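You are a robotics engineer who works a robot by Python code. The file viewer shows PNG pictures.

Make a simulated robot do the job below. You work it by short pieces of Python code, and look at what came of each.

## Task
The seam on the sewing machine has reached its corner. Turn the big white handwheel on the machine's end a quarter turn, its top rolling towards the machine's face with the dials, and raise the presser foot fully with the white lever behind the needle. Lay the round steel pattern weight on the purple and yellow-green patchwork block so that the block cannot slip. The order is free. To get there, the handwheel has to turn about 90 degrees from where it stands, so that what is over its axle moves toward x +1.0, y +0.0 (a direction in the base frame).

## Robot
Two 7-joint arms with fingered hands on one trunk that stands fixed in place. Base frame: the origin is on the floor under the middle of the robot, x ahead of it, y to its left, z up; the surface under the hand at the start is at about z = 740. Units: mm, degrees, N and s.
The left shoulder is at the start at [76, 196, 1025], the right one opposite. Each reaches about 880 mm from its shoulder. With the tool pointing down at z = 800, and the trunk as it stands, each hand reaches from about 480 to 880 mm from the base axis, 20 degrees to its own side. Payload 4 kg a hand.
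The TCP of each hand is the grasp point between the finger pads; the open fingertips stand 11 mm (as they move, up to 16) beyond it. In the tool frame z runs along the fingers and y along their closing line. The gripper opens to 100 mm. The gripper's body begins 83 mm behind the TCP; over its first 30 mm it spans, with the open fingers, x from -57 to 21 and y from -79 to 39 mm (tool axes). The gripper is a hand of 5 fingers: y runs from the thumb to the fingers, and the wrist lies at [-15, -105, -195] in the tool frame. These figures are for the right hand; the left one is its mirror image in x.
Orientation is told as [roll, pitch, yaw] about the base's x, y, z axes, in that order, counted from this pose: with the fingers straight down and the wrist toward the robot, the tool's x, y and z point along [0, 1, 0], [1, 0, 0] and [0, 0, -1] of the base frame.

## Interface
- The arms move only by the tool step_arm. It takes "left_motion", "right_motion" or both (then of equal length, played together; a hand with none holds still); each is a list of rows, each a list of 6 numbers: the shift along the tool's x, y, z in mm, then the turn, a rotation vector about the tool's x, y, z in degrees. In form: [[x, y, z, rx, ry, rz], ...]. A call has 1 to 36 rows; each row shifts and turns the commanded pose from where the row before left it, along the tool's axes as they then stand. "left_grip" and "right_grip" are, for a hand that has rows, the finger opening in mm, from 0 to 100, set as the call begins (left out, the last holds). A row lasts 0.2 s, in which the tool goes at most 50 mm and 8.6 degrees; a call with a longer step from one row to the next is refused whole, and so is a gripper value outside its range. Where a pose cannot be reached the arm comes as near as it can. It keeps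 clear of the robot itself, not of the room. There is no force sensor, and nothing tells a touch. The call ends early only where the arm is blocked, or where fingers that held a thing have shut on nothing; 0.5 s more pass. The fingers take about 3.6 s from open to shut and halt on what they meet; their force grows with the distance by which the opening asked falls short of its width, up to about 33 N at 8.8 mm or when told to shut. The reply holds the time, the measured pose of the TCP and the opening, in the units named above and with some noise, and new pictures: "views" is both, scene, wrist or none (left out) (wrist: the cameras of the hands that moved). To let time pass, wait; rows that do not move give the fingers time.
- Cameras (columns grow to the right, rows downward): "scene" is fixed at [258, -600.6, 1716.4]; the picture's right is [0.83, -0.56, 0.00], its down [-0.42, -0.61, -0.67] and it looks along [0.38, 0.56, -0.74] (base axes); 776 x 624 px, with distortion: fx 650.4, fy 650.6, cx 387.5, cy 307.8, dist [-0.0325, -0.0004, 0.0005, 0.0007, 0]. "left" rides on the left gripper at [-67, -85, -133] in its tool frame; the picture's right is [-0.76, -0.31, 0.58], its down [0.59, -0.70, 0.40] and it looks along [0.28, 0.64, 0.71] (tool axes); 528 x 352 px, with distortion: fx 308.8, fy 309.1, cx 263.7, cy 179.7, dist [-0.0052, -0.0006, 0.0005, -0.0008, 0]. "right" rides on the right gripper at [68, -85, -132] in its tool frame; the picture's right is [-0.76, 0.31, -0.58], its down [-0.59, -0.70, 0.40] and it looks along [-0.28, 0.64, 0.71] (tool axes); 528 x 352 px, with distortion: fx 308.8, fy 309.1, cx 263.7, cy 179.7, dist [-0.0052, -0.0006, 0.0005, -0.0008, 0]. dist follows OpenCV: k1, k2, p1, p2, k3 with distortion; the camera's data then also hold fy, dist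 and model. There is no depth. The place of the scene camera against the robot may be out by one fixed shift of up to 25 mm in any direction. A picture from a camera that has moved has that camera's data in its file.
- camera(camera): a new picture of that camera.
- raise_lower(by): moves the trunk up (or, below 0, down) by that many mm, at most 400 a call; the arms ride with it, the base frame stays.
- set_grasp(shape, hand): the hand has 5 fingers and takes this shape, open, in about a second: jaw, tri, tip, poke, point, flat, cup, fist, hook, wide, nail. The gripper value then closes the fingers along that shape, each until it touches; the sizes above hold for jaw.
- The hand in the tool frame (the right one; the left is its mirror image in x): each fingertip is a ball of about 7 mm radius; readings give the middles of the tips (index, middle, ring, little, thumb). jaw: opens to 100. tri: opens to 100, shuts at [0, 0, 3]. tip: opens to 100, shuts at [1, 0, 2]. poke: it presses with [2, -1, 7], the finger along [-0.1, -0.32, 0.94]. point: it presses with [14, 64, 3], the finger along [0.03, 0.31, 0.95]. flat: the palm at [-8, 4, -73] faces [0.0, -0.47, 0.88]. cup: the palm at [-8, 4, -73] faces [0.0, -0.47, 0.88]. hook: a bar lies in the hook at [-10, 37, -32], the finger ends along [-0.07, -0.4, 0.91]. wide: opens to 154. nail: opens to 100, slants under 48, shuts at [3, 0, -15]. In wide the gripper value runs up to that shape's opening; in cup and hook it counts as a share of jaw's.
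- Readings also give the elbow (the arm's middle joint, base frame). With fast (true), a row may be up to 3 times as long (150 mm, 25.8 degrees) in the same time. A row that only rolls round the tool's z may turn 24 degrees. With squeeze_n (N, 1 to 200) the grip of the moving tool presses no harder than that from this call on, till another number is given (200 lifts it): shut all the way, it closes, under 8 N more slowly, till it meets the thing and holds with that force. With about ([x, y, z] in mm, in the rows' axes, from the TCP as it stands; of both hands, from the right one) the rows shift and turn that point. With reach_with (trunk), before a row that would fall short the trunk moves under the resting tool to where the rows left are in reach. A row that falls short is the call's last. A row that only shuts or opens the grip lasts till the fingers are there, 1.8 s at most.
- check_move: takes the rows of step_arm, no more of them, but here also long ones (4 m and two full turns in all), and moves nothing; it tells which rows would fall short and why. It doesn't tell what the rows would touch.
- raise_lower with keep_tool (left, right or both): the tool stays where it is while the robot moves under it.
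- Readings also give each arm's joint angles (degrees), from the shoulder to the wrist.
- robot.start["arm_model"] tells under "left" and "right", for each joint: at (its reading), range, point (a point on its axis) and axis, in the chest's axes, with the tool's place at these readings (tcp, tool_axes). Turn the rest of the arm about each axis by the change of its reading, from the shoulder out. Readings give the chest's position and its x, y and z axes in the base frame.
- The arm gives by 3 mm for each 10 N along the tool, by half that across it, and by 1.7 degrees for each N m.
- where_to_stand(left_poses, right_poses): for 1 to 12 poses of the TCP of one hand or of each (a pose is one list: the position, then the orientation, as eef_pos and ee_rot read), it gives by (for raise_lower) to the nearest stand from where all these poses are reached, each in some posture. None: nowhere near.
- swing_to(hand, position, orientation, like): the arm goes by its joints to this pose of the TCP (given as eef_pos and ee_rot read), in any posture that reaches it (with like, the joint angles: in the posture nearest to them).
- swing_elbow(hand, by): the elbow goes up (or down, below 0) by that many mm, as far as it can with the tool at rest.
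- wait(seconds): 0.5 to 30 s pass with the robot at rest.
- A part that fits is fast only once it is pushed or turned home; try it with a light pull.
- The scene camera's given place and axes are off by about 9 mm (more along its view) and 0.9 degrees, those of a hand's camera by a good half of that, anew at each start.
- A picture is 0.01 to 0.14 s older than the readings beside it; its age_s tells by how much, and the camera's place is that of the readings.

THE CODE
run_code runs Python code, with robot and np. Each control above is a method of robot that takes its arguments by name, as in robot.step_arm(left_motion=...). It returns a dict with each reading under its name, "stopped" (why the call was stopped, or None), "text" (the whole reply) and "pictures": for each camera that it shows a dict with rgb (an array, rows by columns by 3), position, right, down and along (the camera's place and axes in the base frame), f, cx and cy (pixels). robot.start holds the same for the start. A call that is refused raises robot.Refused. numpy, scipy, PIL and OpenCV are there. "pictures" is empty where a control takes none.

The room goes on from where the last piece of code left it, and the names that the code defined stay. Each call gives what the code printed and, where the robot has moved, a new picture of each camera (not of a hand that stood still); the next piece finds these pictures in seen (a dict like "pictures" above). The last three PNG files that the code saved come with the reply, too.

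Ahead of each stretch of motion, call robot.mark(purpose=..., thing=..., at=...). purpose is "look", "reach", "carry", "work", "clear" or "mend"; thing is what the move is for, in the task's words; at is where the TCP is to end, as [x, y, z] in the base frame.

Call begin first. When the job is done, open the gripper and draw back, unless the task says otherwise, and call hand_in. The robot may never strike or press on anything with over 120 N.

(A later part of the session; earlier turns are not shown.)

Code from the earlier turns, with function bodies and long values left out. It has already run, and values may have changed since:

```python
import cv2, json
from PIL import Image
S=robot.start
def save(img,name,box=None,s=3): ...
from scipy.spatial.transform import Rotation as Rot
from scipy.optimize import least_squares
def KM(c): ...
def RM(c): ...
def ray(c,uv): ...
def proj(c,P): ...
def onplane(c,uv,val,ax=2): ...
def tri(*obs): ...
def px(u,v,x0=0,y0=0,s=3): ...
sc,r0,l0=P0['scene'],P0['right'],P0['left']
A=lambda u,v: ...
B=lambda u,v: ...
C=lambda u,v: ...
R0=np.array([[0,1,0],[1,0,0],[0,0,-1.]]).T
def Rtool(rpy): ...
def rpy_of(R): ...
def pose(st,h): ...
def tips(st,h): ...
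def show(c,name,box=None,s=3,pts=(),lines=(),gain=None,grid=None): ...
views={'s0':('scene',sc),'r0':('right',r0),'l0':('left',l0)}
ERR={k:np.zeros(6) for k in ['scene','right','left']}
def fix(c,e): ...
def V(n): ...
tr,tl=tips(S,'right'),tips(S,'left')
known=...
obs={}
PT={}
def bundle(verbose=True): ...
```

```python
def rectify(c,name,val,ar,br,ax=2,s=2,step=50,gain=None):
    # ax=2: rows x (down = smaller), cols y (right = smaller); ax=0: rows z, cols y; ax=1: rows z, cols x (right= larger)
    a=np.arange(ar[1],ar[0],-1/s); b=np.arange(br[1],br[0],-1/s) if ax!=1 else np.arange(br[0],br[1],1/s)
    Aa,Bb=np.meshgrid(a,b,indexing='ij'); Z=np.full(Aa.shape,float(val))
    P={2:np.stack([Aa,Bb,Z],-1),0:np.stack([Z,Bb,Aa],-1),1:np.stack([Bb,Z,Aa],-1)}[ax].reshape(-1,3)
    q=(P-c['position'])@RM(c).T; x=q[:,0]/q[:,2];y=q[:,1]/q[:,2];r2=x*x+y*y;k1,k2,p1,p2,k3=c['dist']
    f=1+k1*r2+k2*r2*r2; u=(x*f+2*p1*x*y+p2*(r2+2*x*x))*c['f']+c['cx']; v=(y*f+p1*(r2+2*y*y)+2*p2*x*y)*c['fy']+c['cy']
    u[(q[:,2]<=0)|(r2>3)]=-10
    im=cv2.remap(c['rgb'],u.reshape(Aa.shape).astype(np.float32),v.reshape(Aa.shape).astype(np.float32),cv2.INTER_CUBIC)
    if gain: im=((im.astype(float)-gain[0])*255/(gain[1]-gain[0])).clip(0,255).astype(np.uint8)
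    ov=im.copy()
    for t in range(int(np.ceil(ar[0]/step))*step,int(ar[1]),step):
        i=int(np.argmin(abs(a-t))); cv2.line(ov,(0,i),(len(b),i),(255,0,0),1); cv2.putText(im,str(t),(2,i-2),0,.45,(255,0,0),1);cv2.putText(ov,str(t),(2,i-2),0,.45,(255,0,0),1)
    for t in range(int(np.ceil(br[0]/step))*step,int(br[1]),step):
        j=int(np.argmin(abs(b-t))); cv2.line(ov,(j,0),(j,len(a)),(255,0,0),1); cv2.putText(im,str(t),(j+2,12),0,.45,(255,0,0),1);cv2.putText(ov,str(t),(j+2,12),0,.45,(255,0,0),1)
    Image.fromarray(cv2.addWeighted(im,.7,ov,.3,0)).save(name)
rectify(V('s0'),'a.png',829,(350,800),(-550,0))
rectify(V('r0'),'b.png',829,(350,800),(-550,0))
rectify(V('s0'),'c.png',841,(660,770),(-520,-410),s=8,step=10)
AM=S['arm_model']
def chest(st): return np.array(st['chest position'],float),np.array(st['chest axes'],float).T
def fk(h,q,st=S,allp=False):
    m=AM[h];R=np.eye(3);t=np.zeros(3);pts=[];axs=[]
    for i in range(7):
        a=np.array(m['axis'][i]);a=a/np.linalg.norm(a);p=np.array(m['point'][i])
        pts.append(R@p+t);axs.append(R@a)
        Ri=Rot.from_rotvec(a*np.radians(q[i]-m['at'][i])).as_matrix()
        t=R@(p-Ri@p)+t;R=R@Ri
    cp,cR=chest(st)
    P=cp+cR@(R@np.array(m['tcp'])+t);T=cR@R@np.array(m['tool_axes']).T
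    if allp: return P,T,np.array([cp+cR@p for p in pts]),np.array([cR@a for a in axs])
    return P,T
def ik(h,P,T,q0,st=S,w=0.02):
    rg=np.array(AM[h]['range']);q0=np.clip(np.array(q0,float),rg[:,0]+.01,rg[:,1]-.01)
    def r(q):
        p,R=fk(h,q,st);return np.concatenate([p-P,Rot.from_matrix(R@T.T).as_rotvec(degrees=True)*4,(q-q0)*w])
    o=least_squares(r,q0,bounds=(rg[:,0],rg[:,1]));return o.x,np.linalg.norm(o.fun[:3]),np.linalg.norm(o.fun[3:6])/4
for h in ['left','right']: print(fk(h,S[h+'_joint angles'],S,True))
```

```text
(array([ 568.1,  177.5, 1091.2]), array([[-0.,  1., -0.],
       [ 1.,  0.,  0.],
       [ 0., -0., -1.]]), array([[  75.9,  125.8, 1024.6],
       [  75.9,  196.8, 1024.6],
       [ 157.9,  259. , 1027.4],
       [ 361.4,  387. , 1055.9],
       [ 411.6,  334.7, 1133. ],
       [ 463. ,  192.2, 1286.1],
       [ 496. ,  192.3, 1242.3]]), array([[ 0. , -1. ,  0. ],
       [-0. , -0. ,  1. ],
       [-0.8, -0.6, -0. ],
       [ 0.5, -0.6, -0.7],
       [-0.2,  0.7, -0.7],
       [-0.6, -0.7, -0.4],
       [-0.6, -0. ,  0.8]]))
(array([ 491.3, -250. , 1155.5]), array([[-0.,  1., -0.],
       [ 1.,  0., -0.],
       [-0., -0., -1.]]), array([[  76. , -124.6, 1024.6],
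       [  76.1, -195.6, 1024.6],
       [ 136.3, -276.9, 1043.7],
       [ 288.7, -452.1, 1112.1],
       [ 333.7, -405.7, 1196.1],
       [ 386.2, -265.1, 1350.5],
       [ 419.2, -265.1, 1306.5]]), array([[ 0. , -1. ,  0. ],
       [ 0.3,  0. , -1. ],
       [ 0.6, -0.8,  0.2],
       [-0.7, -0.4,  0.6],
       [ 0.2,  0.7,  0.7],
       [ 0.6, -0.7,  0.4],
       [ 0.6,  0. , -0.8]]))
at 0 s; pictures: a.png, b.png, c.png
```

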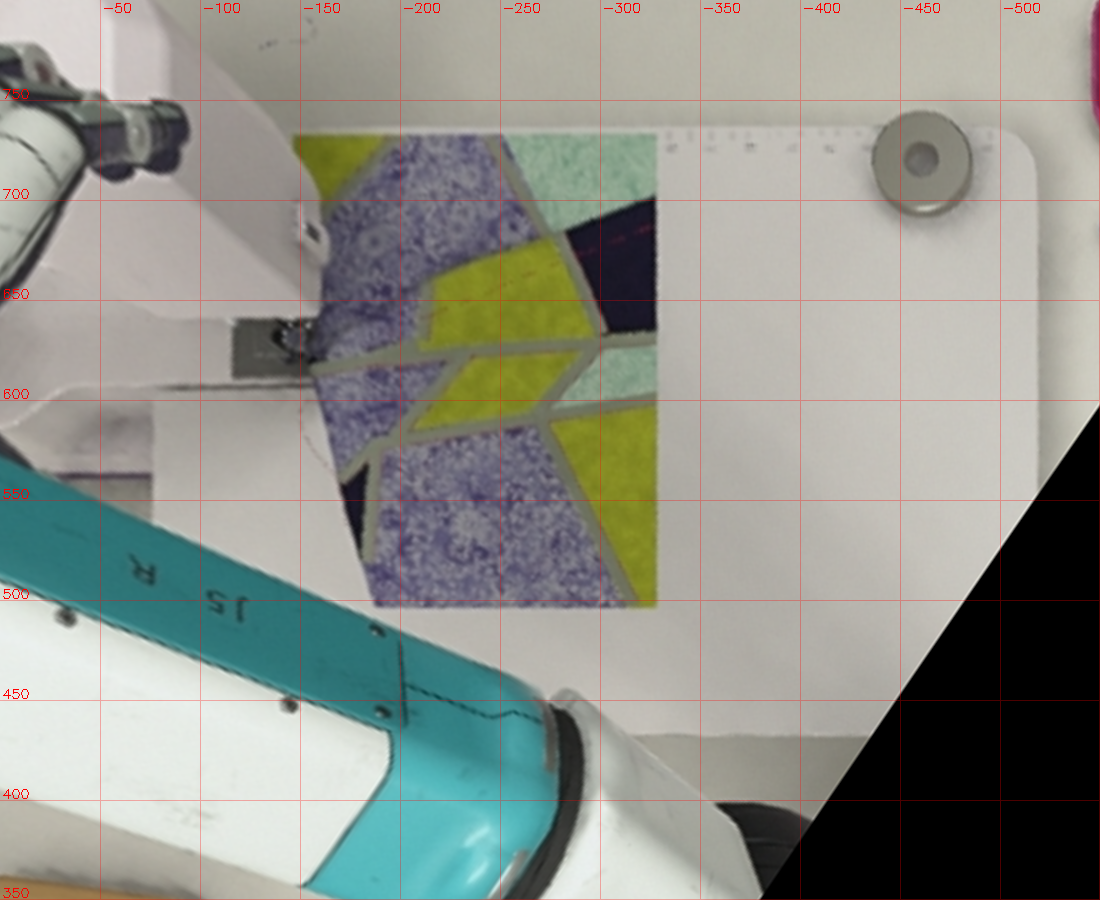

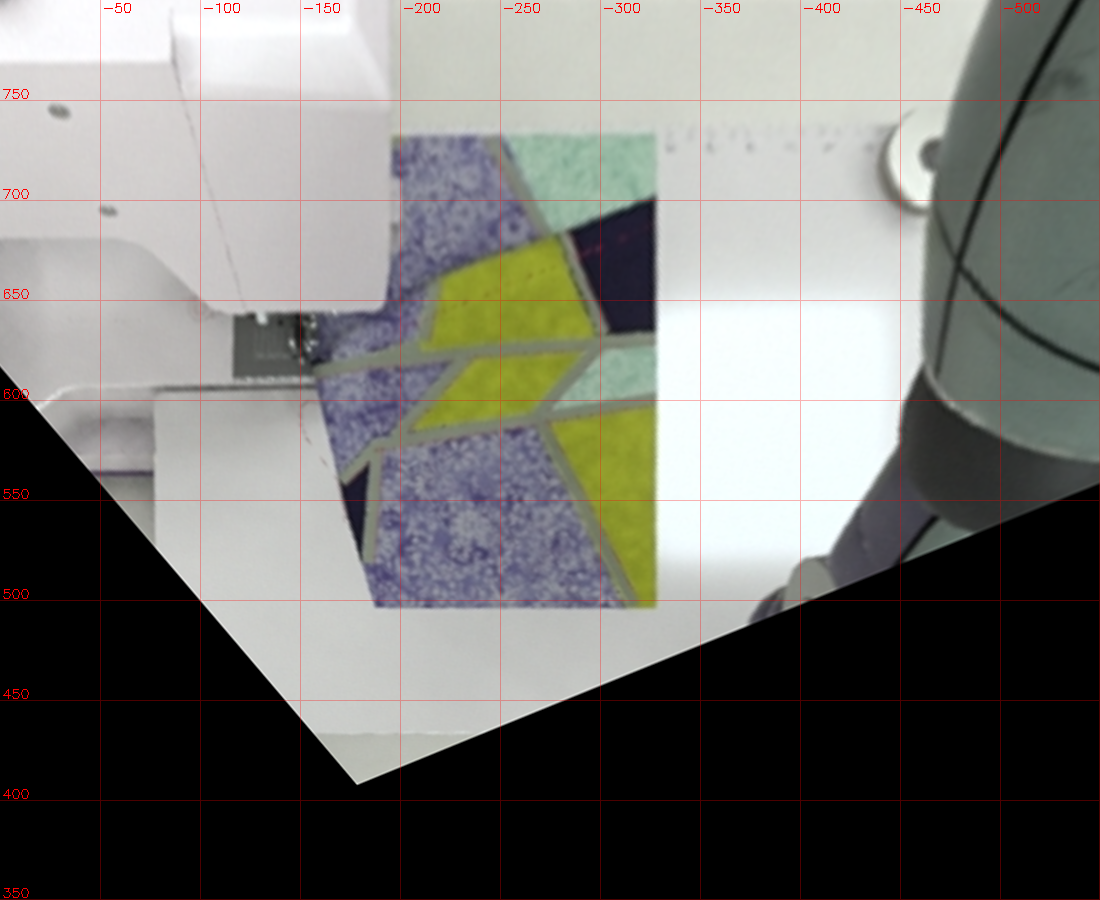

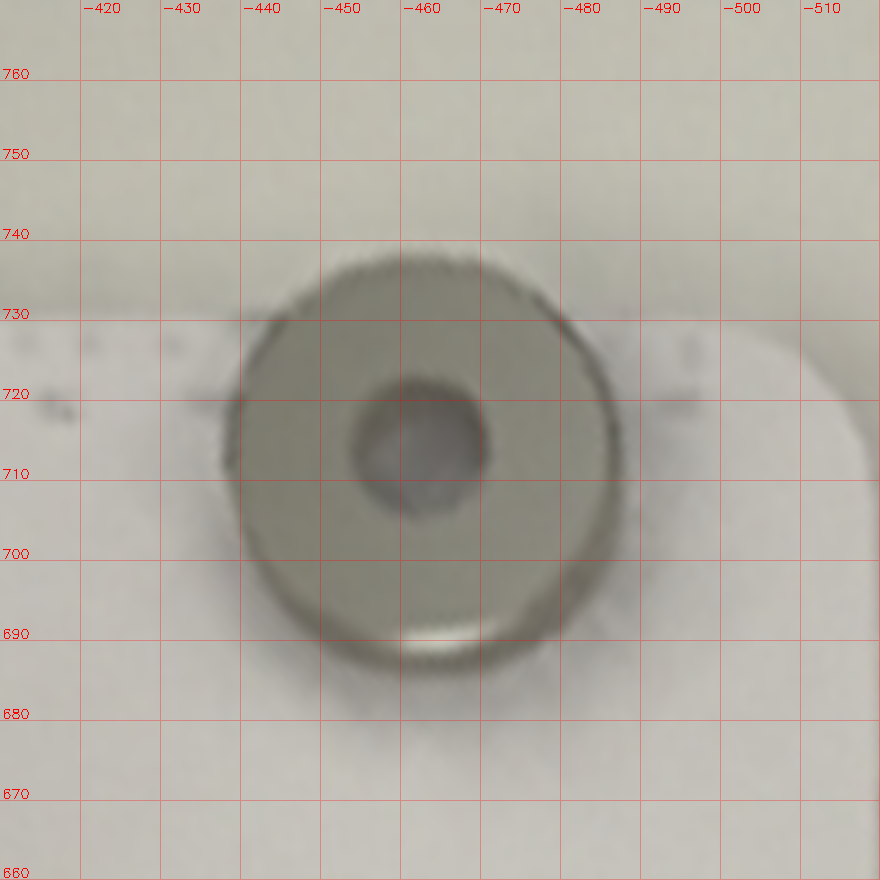

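```python
from scipy.spatial.transform import Slerp, RotationSpline
from scipy.interpolate import PchipInterpolator
ST=dict(S)
CMD={h:pose(S,h) for h in ['left','right']}
def path(start,wps,v=40,w=7.5,n=None,ease=True):
    Ps=np.array([start[0]]+[p for p,_ in wps],float);Rs=Rot.from_matrix([start[1]]+[R for _,R in wps])
    d=[max(np.linalg.norm(Ps[i+1]-Ps[i])/v,np.degrees((Rs[i].inv()*Rs[i+1]).magnitude())/w,1e-3) for i in range(len(wps))]
    t=np.r_[0,np.cumsum(d)];fp=PchipInterpolator(t,Ps);fr=Slerp(t,Rs)
    if n is None: n=max(1,int(np.ceil(t[-1]+(1.5 if ease else 0))))
    sp=np.ones(n)
    if ease and n>=4: sp[0]=.55;sp[-2]=.7;sp[-1]=.3
    u=np.clip(np.cumsum(sp)/sp.sum()*t[-1],0,t[-1])
    return [(fp(x),fr(x).as_matrix()) for x in u]
def rows(start,poses):
    p,R=start;out=[]
    for q,T in poses:
        out.append([float(x) for x in np.r_[R.T@(q-p),Rot.from_matrix(R.T@T).as_rotvec(degrees=True)]]);p,R=q,T
    return out
def upd(r):
    ST.update({k:v for k,v in r.items() if k!='pictures'})
def rep(h):
    print('t',ST['time'],'stopped',ST['stopped'],h,ST[h+'_eef_pos'],ST[h+'_ee_rot'],'cmd',CMD[h][0],rpy_of(CMD[h][1]),'gap',ST[h+'_finger_gap'],'q',ST[h+'_joint angles'],'elbow',ST[h+'_elbow'])
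def run(h,poses,grip=None,**kw):
    a={h+'_motion':rows(CMD[h],poses)}
    if grip is not None: a[h+'_grip']=grip
    r=robot.step_arm(**a,**kw);upd(r);CMD[h]=poses[-1];rep(h)
    if r['stopped']: print(r['text']);CMD[h]=pose(r,h)
    return r
def chk(h,poses,start=None):
    r=robot.check_move(**{h+'_motion':rows(start or CMD[h],poses)});print(r['text']);return r
def addview(n,k,src=None):
    views[n]=(k,(src or seen)[k])
Rp=Rtool([0,0,-10])
chk('right',[(np.array([712,-460,900.]),Rp),(np.array([715,-460,838.]),Rp),(np.array([700,-440,880.]),Rp),(np.array([600,-265,870.]),Rtool([0,0,20])),(np.array([600,-265,838.]),Rtool([0,0,20]))])
q=S['right_joint angles']
for P,T in [((712,-460,900),Rp),((715,-460,838),Rp),((600,-265,838),Rtool([-8,0,20]))]:
    q,e,a=ik('right',np.array(P),T,q);print(q,e,a)
```

```text
every row is in reach
right fingertips at the last pose, as now bent (base frame): [[648.0, -241.0, 838.0], [656.0, -256.0, 834.0], [662.0, -272.0, 838.0], [663.0, -288.0, 859.0], [544.0, -285.0, 835.0]]
[ 93.6  54.2 -62.7  63.   66.  -71.2  15.9] 0.009335530743475701 0.0013831532770451867
[ 87.3  54.6 -63.6  63.5  65.5 -64.3  17.4] 0.0006719998812507246 0.0003149317927759348
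[ 83.2  62.7 -66.4 109.5  62.8 -69.1  24.2] 0.005033830782360329 0.0012157710655268448
at 0 s; pictures: scene
```

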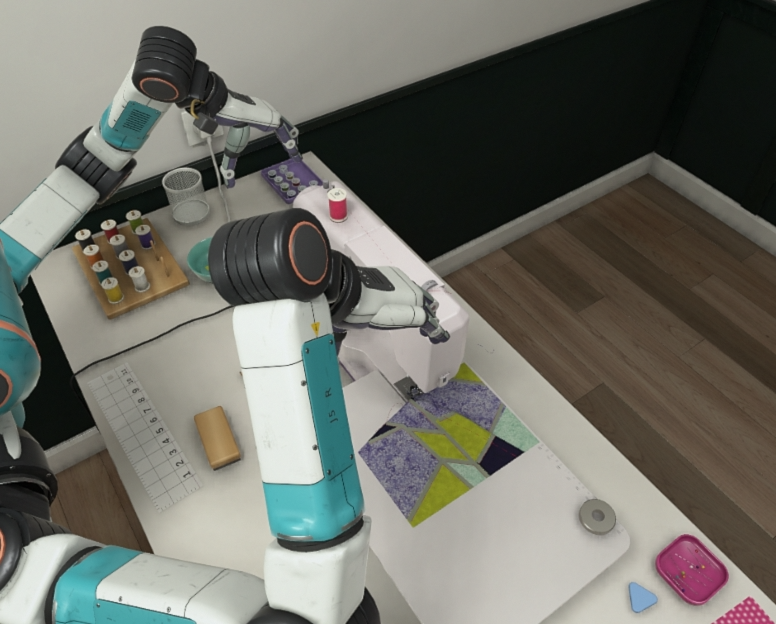

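```python
robot.mark(purpose='reach',thing='round steel pattern weight',at=[715,-461,840])
r=robot.set_grasp(shape='tri',hand='right');upd(r);print(r['right_fingertips'])
Rp=Rtool([-8,0,-10])
ps=path(CMD['right'],[(np.array([712,-460,895.]),Rp)])
r=run('right',ps[:7],grip=78,views='both');addview('r1','right',r['pictures']);addview('s1','scene',r['pictures']);S1=dict(ST)
r=run('right',ps[7:],views='both');addview('r2','right',r['pictures']);addview('s2','scene',r['pictures']);S2=dict(ST)
print(ST['right_fingertips'],tips(ST,'right'),ST['chest position'])
show(V('r1'),'a.png',s=2,pts=list(PT.values()))
show(V('r2'),'b.png',s=2,pts=list(tips(ST,'right'))+[PT['weight'],PT['p_right']])
show(V('s2'),'c.png',s=2,pts=list(tips(ST,'right')))
```

```text
[[9.0, 54.9, 0.2], [-8.8, 57.4, 4.8], [-24.8, -14.7, -34.8], [-34.8, -14.5, -41.8], [0.0, -57.9, 3.2]]
t 3.6 stopped None right [628.1, -382.6, 992.7] [-4.8, 0.4, -6.3] cmd [ 628.7 -380.7  993.8] [-5.   0.1 -6.2] gap 78.2 q [104.3, 61.7, -66.7, 90.8, 68.2, -87.5, 29.3] elbow [261.7, -482.7, 1049.5]
t 5.9 stopped None right [710.7, -461.3, 896.2] [-8.2, 0.1, -10.1] cmd [ 712. -460.  895.] [ -8.   0. -10.] gap 78.2 q [96.2, 54.4, -69.2, 66.8, 61.0, -72.2, 18.6] elbow [302.2, -460.4, 1018.6]
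[[9.1, 46.0, 3.3], [-8.2, 46.2, 4.7], [-22.7, -16.8, -39.8], [-34.1, -15.9, -48.3], [0.2, -47.2, 2.9]] [[ 757.5 -461.   891.6]
 [ 754.6 -478.1  892.6]
 [ 691.3 -474.9  938.9]
 [ 690.4 -485.   948.9]
 [ 664.2 -453.2  893.4]] [57.7, 0.1, 1029.0]
at 6 s; pictures: scene, right, a.png, b.png, c.png
```

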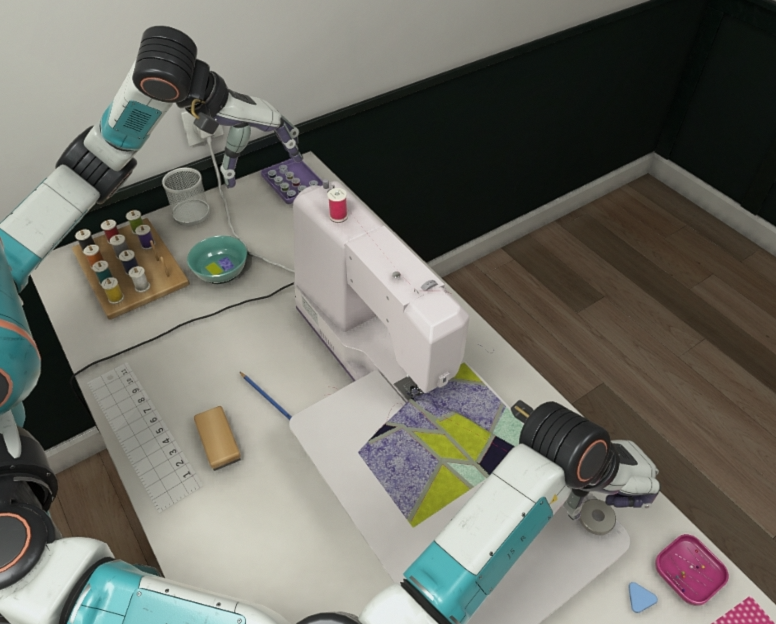

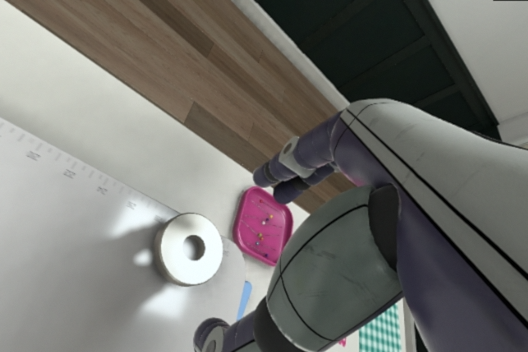

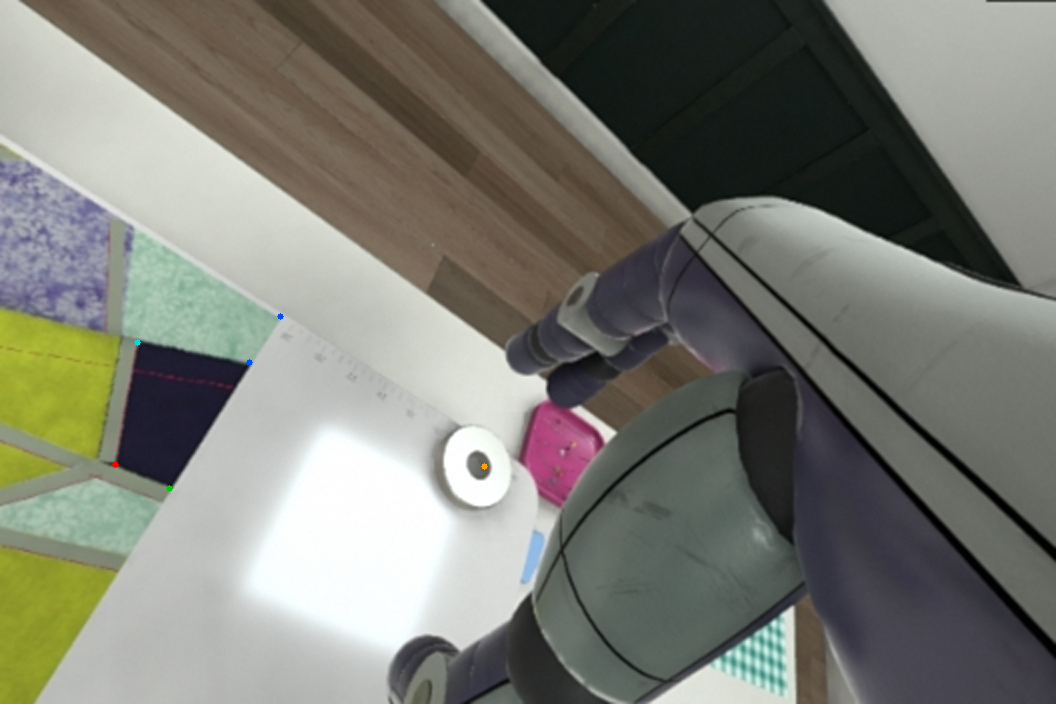

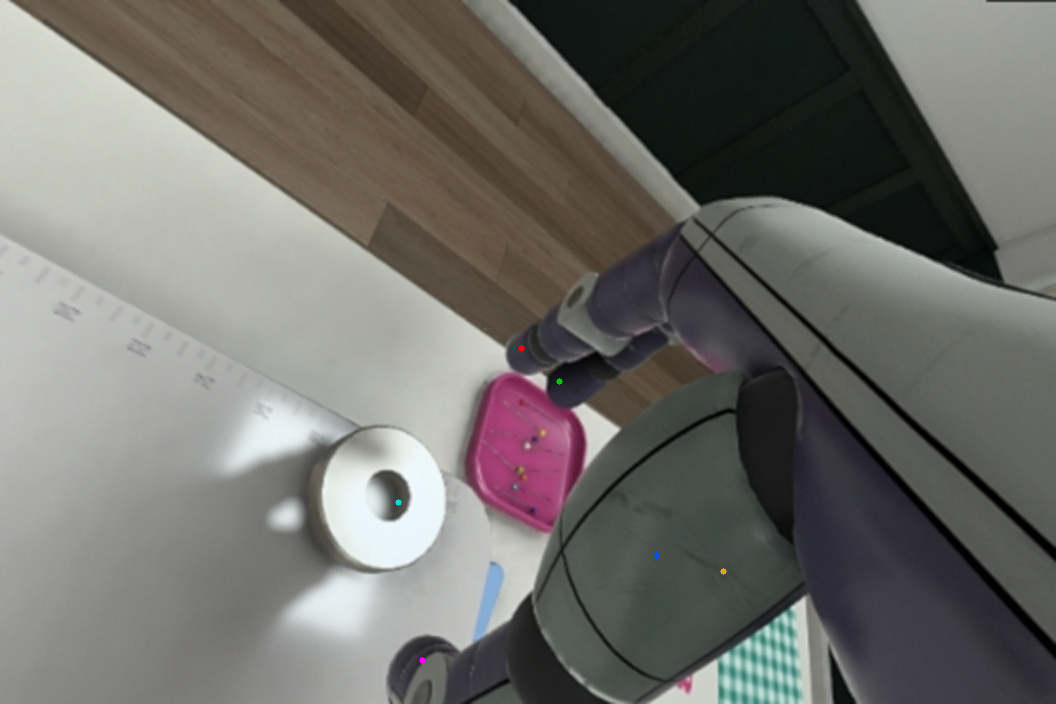

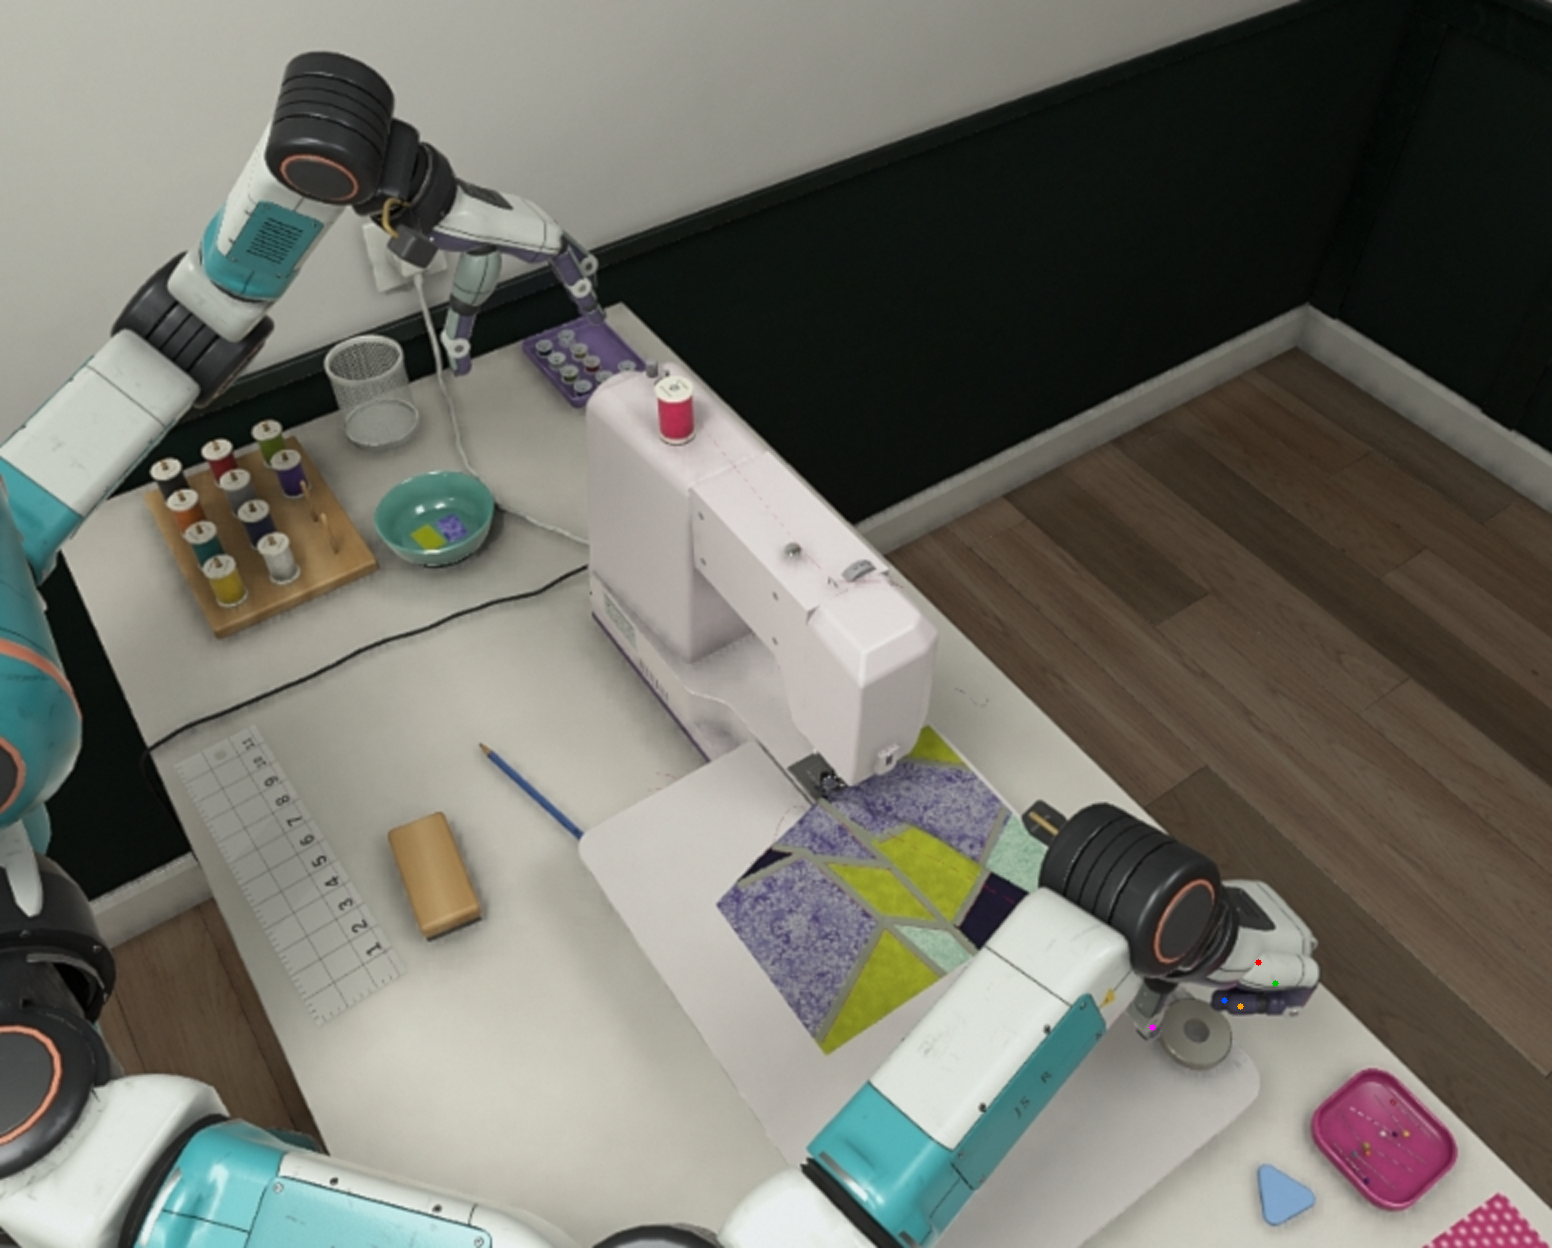

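```python
show(V('r1'),'a.png',(0,90,320,352),4)
show(V('r2'),'b.png',(130,90,330,352),5)
show(V('s2'),'c.png',(550,370,740,610),5)
```

```text
at 6 s; pictures: a.png, b.png, c.png
```

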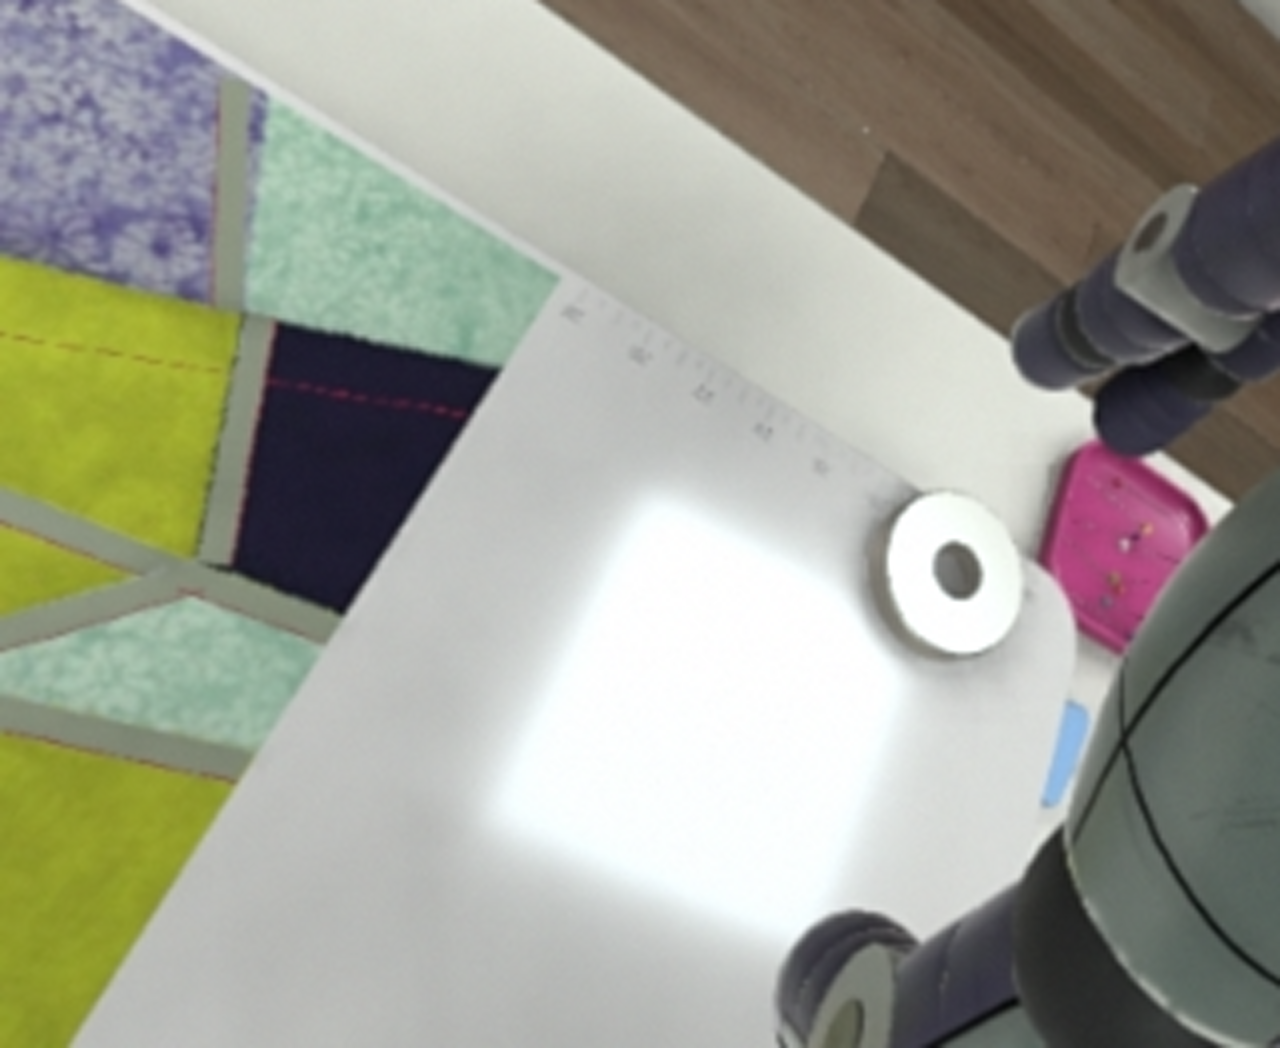

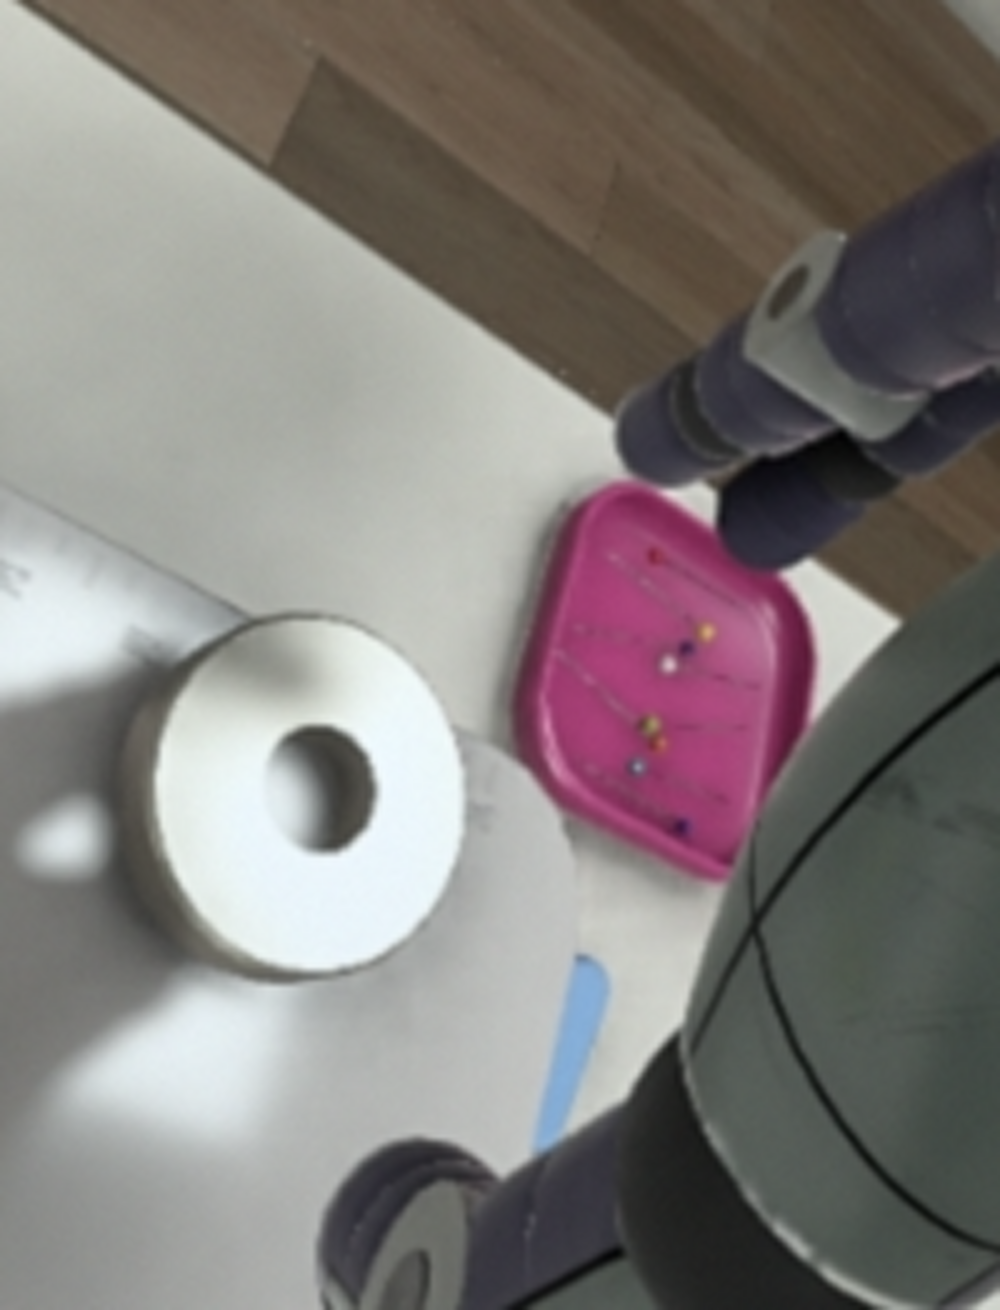

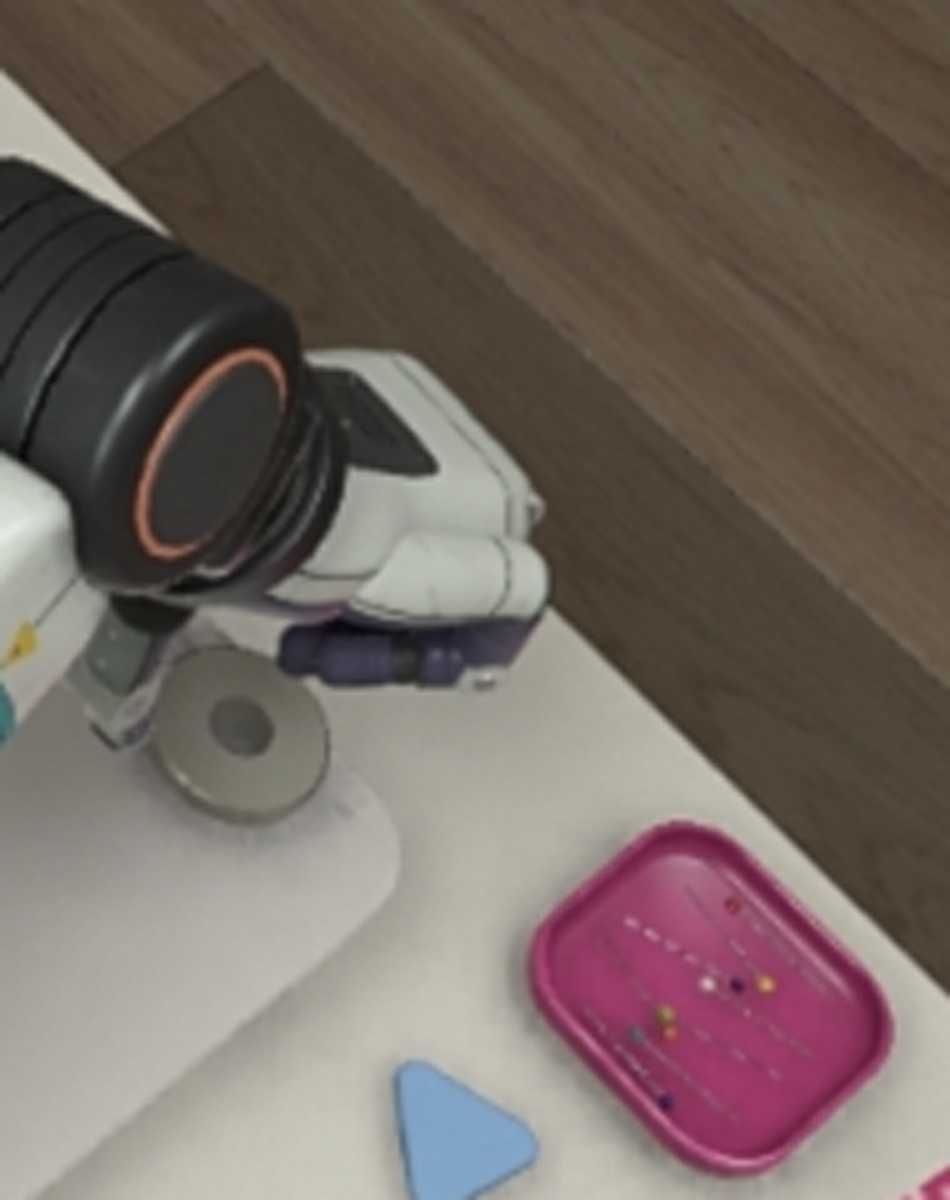

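```python
a1=lambda u,v:px(u,v,0,90,4);b2=lambda u,v:px(u,v,130,90,5);c2=lambda u,v:px(u,v,550,370,5)
obs['weight']=[('s2',c2(241,727)),('r1',a1(957,570)),('r2',b2(321,790))]
obs['p_right'].append(('r1',a1(562,275)));obs['p_dark'].append(('r1',a1(276,322)));obs['p_dark2'].append(('r1',a1(233,569)));obs['p_dark3'].append(('r1',a1(343,615)));obs['p_dark4'].append(('r1',a1(502,369)))
obs['pinw']=[('s2',c2(707,985)),('r1',a1(1127,544)),('r2',b2(668,664))]
obs['piny']=[('s2',c2(766,985)),('r1',a1(1147,529)),('r2',b2(706,632))]
obs['pinr']=[('s2',c2(733,906)),('r1',a1(1116,484)),('r2',b2(654,556))]
obs['pinb']=[('s2',c2(636,1035)),('r1',a1(1107,601)),('r2',b2(638,767))]
obs['f_plank']=[('s2',c2(268,64)),('r1',a1(888,150)),('r2',b2(318,57))]
t2=tips(S2,'right')
known+=[('r2',t2[0],b2(668,434),1.5),('r2',t2[1],b2(770,520),1.5),('s2',t2[3],c2(352,660),2.5)]
sv=lambda u,v:px(u,v,0,0,2)
obs['screwA']=[('s2',sv(775,595)),('r0',B(258,269))];obs['screwB']=[('s2',sv(775,640)),('r0',B(236,352))]
obs['screwC']=[('s2',sv(701,516)),('l0',C(897,282))];obs['screwD']=[('s2',sv(702,562)),('l0',C(902,395))]
obs['t_base']=[('s2',sv(593,616)),('l0',C(595,903))]
bundle()
def circ(c,r,ax=2,n=60):
    t=np.linspace(0,2*np.pi,n);o=np.zeros((n,3));i,j=[k for k in range(3) if k!=ax];o[:,i]=r*np.cos(t);o[:,j]=r*np.sin(t);return o+c
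w=PT['weight']
show(V('r2'),'a.png',(140,190,250,300),9,lines=[circ(w,25),circ(w-[0,0,10],25),circ(w,8.5),circ(w-[0,0,10],8.5)])
```

```text
{'scene': [-3.04, 11.3, 0.17, -1.16, 0.86, 0.1], 'right': [7.68, -3.27, 4.62, -0.24, -0.07, 0.02], 'left': [2.3, -4.1, 2.38, 0.41, 0.09, -0.1]} plane 814.6439650061253 3.4697609535369534 cost 842.6848189222083
p_bottom [ 498.1 -328.8  814.9] [1.3 1.4 3.5]
p_left [ 499.3 -185.3  814.6] [1.3 1.5 3.6]
p_right [ 741.6 -328.   814.3] [2.2 1.1 3.6]
weight [ 723.  -466.6  822.2] [1.6 1.7 3.3]
p_ytri [ 592.3 -274.5  814.4] [1.6 1.4 3.6]
p_dark [ 690.3 -281.8  814.8] [1.9 1.2 3.6]
p_dark2 [ 638.1 -304.4  815. ] [1.5 1.1 3.6]
p_dark3 [ 639.  -327.8  814.8] [1.5 1.1 3.6]
p_dark4 [ 709.2 -327.9  814.4] [2.  1.1 3.6]
p_y2 [ 589.7 -204.1  814.6] [1.7 1.4 3.6]
headcorner [ 617.8 -189.   883. ] [2.2 1.5 4.2]
p_plate [ 616.4 -113.   814.6] [1.9 1.8 3.6]
armtop [ 692.4 -127.1 1020. ] [2.6 1.6 3. ]
spool [ 641.8   81.2 1074.9] [1.8 1.6 1.9]
winderstop [ 664.7  157.3 1036.7] [2.2 1.5 2.4]
armfront [ 689.    24.  1025.2] [1.9 1.8 2.2]
armback [ 617.6   23.2 1024.7] [1.7 1.8 2.1]
pinw [ 824.5 -590.4  737.7] [2.6 2.7 4.2]
piny [ 839.1 -600.7  737.1] [2.7 2.8 4.3]
pinr [ 851.6 -579.5  735.4] [2.9 2.7 4.4]
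pinb [ 794.9 -587.7  737.6] [2.3 2.6 4.1]
f_plank [ 820.5 -401.   826.9] [21.5  6.4 21.5]
screwA [ 618.2  -88.3 1003.9] [2.6 2.1 3.9]
screwB [618.7 -88.3 952.6] [2.7 2.3 4.5]
screwC [ 616.6    9.6 1005.8] [1.8 1.8 2.2]
screwD [616.7   9.7 955.5] [1.8 1.9 2.5]
t_base [591.7 184.9 739.6] [2.2 2.4 2.7]
[('known', 'r0', array([ 2.5, -0. ])), ('known', 'r0', array([1.8, 0.8])), ('known', 'r0', array([1.8, 1.8])), ('known', 'r2', array([-1.3, -1.3])), ('known', 'r2', array([-2.6, -2. ])), ('known', 's2', array([-3.9, -2.8])), ('p_dark', 'r0', array([-1.4, -1.2])), ('f_plank', 's2', array([ 7.8, 62.9])), ('f_plank', 'r1', array([ 1.3, 15.2])), ('f_plank', 'r2', array([-25.8,  -2.9]))]
at 6 s; pictures: a.png
```

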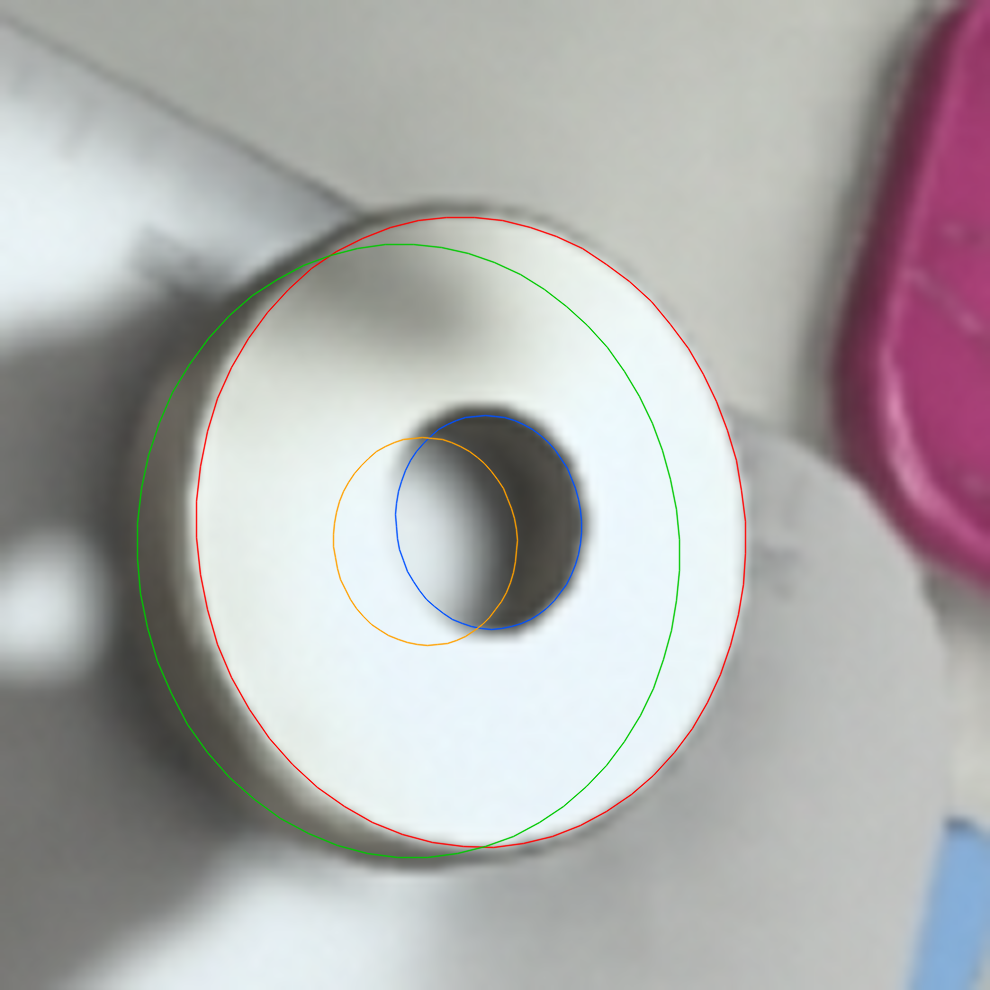

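```python
fp=obs.pop('f_plank');PT.pop('f_plank')
known=[k for k in known if k[0]!='s2']
bundle()
for v,uv in fp+[('r0',B(780,502))]: print(v,onplane(V(v),uv,0))
```

```text
{'scene': [1.73, 14.81, 7.35, -0.9, 0.56, 0.0], 'right': [7.26, -2.6, 3.92, -0.05, 0.11, 0.02], 'left': [2.52, -4.37, 3.54, 0.3, -0.02, 0.01]} plane 822.5153521273791 3.4769219089486114 cost 19.294056457676888
p_bottom [ 498.1 -327.5  822.6] [1.2 1.4 3.5]
p_left [ 499.  -185.9  822.4] [1.3 1.5 3.6]
p_right [ 737.7 -326.9  822.3] [2.3 1.1 3.6]
weight [ 719.9 -462.9  830.1] [1.7 1.8 3.3]
p_ytri [ 590.8 -273.8  822.2] [1.6 1.4 3.6]
p_dark [ 687.3 -281.9  822.8] [1.9 1.1 3.6]
p_dark2 [ 636.3 -304.1  822.9] [1.5 1.1 3.6]
p_dark3 [ 637.2 -327.   822.7] [1.5 1.1 3.6]
p_dark4 [ 705.9 -326.9  822.4] [2.  1.1 3.6]
p_y2 [ 588.  -204.3  822.4] [1.6 1.4 3.6]
headcorner [ 616.2 -189.2  888.5] [2.1 1.5 4.1]
p_plate [ 614.3 -114.4  822.4] [1.9 1.8 3.6]
armtop [ 690.4 -127.6 1023. ] [2.5 1.5 3. ]
spool [ 641.8   81.9 1074.6] [1.8 1.6 1.9]
winderstop [ 664.   157.6 1037.3] [2.2 1.5 2.3]
armfront [ 688.6   25.2 1025. ] [1.9 1.8 2.2]
armback [ 617.7   24.3 1024.4] [1.7 1.8 2.1]
pinw [ 819.4 -583.6  747.7] [2.6 2.8 4.3]
piny [ 833.6 -593.7  747.2] [2.8 2.8 4.3]
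pinr [ 845.6 -572.8  745.9] [3.  2.7 4.4]
pinb [ 790.5 -581.1  747.4] [2.3 2.7 4.1]
screwA [ 617.3  -88.9 1006.2] [2.5 2.1 3.8]
screwB [617.3 -89.3 956.4] [2.6 2.2 4.3]
screwC [ 616.8   10.8 1005.4] [1.8 1.9 2.2]
screwD [616.8  11.1 955.5] [1.8 1.9 2.5]
t_base [591.6 186.4 740.8] [2.2 2.5 2.7]
[('known', 'r0', array([2.1, 0. ])), ('known', 'r0', array([1.4, 0.8])), ('known', 'r0', array([1.2, 1.8])), ('known', 'r2', array([-1.6, -1.3])), ('known', 'r2', array([-3. , -2.1]))]
s2 [1503.6  -25.5   -0. ]
r1 [1644.2 -643.7    0. ]
r2 [1642.9 -641.8    0. ]
r0 [1635.2 -649.4    0. ]
at 6 s; pictures: none, as the robot has not moved
```

```python
def still(name,k,n=6):
    cs=[];rs=[]
    for i in range(n):
        r=robot.camera(camera=k);cs.append(r['pictures'][k]);rs.append(r)
    c=dict(cs[0]);c['rgb']=np.mean([x['rgb'] for x in cs],0).round().astype(np.uint8)
    for f in ['position','right','down','along']: c[f]=np.mean([x[f] for x in cs],0)
    views[name]=(k,c);return cs,rs
old=views['r2'][1]
cs,rs=still('r2b','right')
print(old['position'],old['along']*1000)
for c,r in zip(cs,rs): print(c['position'],c['along']*1000,r.get('right_eef_pos'),r.get('time'))
print(rs[0]['text'])
for v,st in [('r0',S),('r1',S1),('r2',S2)]:
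    p,R=pose(st,'right');c=views[v][1];print(R.T@(c['position']-p),R.T@c['along']*1000, fk('right',st['right_joint angles'],st)[0]-p)
```

```text
[ 640.3 -362.2 1018.2] [ 562.3 -488.3 -667.4]
[ 640.3 -362.2 1018.2] [ 562.3 -488.3 -667.4] None None
[ 640.3 -362.2 1018.2] [ 562.3 -488.3 -667.4] None None
[ 640.3 -362.2 1018.2] [ 562.3 -488.3 -667.4] None None
[ 640.3 -362.2 1018.2] [ 562.3 -488.3 -667.4] None None
[ 640.3 -362.2 1018.2] [ 562.3 -488.3 -667.4] None None
[ 640.3 -362.2 1018.2] [ 562.3 -488.3 -667.4] None None
taken
[  68.6  -86.3 -131.5] [-285.   640.1  713.5] [-1.   0.8 -0.1]
[  67.2  -87.8 -131.8] [-282.7  643.   711.8] [-2.1  1.   1.9]
[  67.   -86.9 -132.8] [-283.2  640.4  714. ] [-1.8 -0.5  1.1]
at 6 s; pictures: none, as the robot has not moved
```

```python
VE={}
def V(n):
    c=fix(views[n][1],ERR[views[n][0]]); return fix(c,VE[n]) if n in VE else c
def fproj(c,P):
    q=(np.asarray(P)-c['position'])@RM(c).T;x=q[...,0]/q[...,2];y=q[...,1]/q[...,2];r2=x*x+y*y;k1,k2,p1,p2,k3=c['dist'];f=1+k1*r2+k2*r2*r2
    return np.stack([(x*f+2*p1*x*y+p2*(r2+2*x*x))*c['f']+c['cx'],(y*f+p1*(r2+2*y*y)+2*p2*x*y)*c['fy']+c['cy']],-1)
ZP=822.
def bundle(only=None):
    global ZP
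    names=list(obs); cams=list(ERR)
    used=sorted({v for n in names for v,_ in obs[n]}|{k[0] for k in known}); hv=[v for v in used if views[v][0]!='scene']
    for n in names:
        if n not in PT: PT[n]=onplane(V(obs[n][0][0]),obs[n][0][1],0) if n.startswith('f_') else tri(*[(V(v),uv) for v,uv in obs[n]])[0]
    o1=18+3*len(names)
    x0=np.concatenate([np.concatenate([ERR[k] for k in cams]),np.concatenate([PT[n] for n in names]),np.concatenate([VE.get(v,np.zeros(6)) for v in hv]),[ZP]])
    def res(x,lab=None):
        E={k:x[6*i:6*i+6] for i,k in enumerate(cams)}
        W={v:fix(views[v][1],E[views[v][0]]) for v in used};r=[]
        for i,v in enumerate(hv):
            e=x[o1+6*i:o1+6*i+6];W[v]=fix(W[v],e);r+=list(e/np.array([.6,.6,.6,.12,.12,.12]))
        for k in cams: r+=list(E[k]/(np.array([14,14,16,.7,.7,.7]) if k=='scene' else np.array([3.5,3.5,4.5,.4,.4,.4])))
        for v,P,uv,s in known:
            d=(fproj(W[v],P)-uv); r+=list(d/s)
            if lab is not None: lab.append(('known',v,d))
        for i,n in enumerate(names):
            P=x[18+3*i:21+3*i]
            for v,uv in obs[n]:
                d=fproj(W[v],P)-uv; r+=list(d/0.5)
                if lab is not None: lab.append((n,v,d))
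            if n.startswith('p_'): r.append((P[2]-x[-1])/.6)
            if n.startswith('t_'): r.append((P[2]-740)/3.)
            if n.startswith('f_'): r.append((P[2])/3.)
        return np.array(r)
    o=least_squares(res,x0,loss='soft_l1',f_scale=2,max_nfev=25)
    for i,k in enumerate(cams): ERR[k]=o.x[6*i:6*i+6]
    for i,n in enumerate(names): PT[n]=o.x[18+3*i:21+3*i]
    for i,v in enumerate(hv): VE[v]=o.x[o1+6*i:o1+6*i+6]
    ZP=o.x[-1];cov=np.linalg.pinv(o.jac.T@o.jac); sd=np.sqrt(np.diag(cov));lab=[];res(o.x,lab)
    print({k:np.round(v,2).tolist() for k,v in ERR.items()},'plane',round(ZP,1),round(sd[-1],1),'cost',round(o.cost,1))
    for i,n in enumerate(names):
        if only is None or any(n.startswith(s) for s in only): print(n,PT[n],sd[18+3*i:21+3*i])
    print([(a,b,d) for a,b,d in lab if np.linalg.norm(d)>1.5])
for i,(a,b) in enumerate([((640,355),(67,311)),((704,394),(139,347)),((763,431),(204,380)),((821,466),(263,410))]):
    obs['p_mark%d'%i]=[('r1',a1(*a)),('r2',sv(*b))]
obs['f_plank']=fp[1:]+[('r0',B(780,502))]
bundle(['weight','p_mark','pinw','head'])
w=PT['weight']
VE['r2b']=VE['r2']
show(V('r2b'),'a.png',(140,190,250,300),9,lines=[circ(w,25),circ(w-[0,0,10],25),circ(w,8.5),circ(w-[0,0,10],8.5)])
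```

```text
{'scene': [2.22, 16.42, 8.42, -0.79, 0.54, -0.03], 'right': [7.49, -2.51, 4.75, 0.04, -0.01, -0.0], 'left': [2.76, -4.05, 4.02, 0.32, -0.11, 0.0]} plane 822.7 2.4 cost 30.5
weight [ 720.2 -462.1  830.3] [1.5 1.4 2.4]
headcorner [ 616.4 -189.2  889. ] [1.5 1.  2.8]
pinw [ 820.  -582.5  747.3] [2.2 2.1 3.2]
p_mark0 [ 730.2 -353.8  822.7] [1.5 0.9 2.4]
p_mark1 [ 730.4 -373.6  822.7] [1.5 0.9 2.4]
p_mark2 [ 730.4 -393.4  822.7] [1.5 1.  2.4]
p_mark3 [ 730.4 -413.3  822.7] [1.5 1.1 2.4]
[('known', 'r0', array([0.8, 1.6])), ('known', 'r2', array([-1.9, -1.5]))]
at 6 s; pictures: a.png
```

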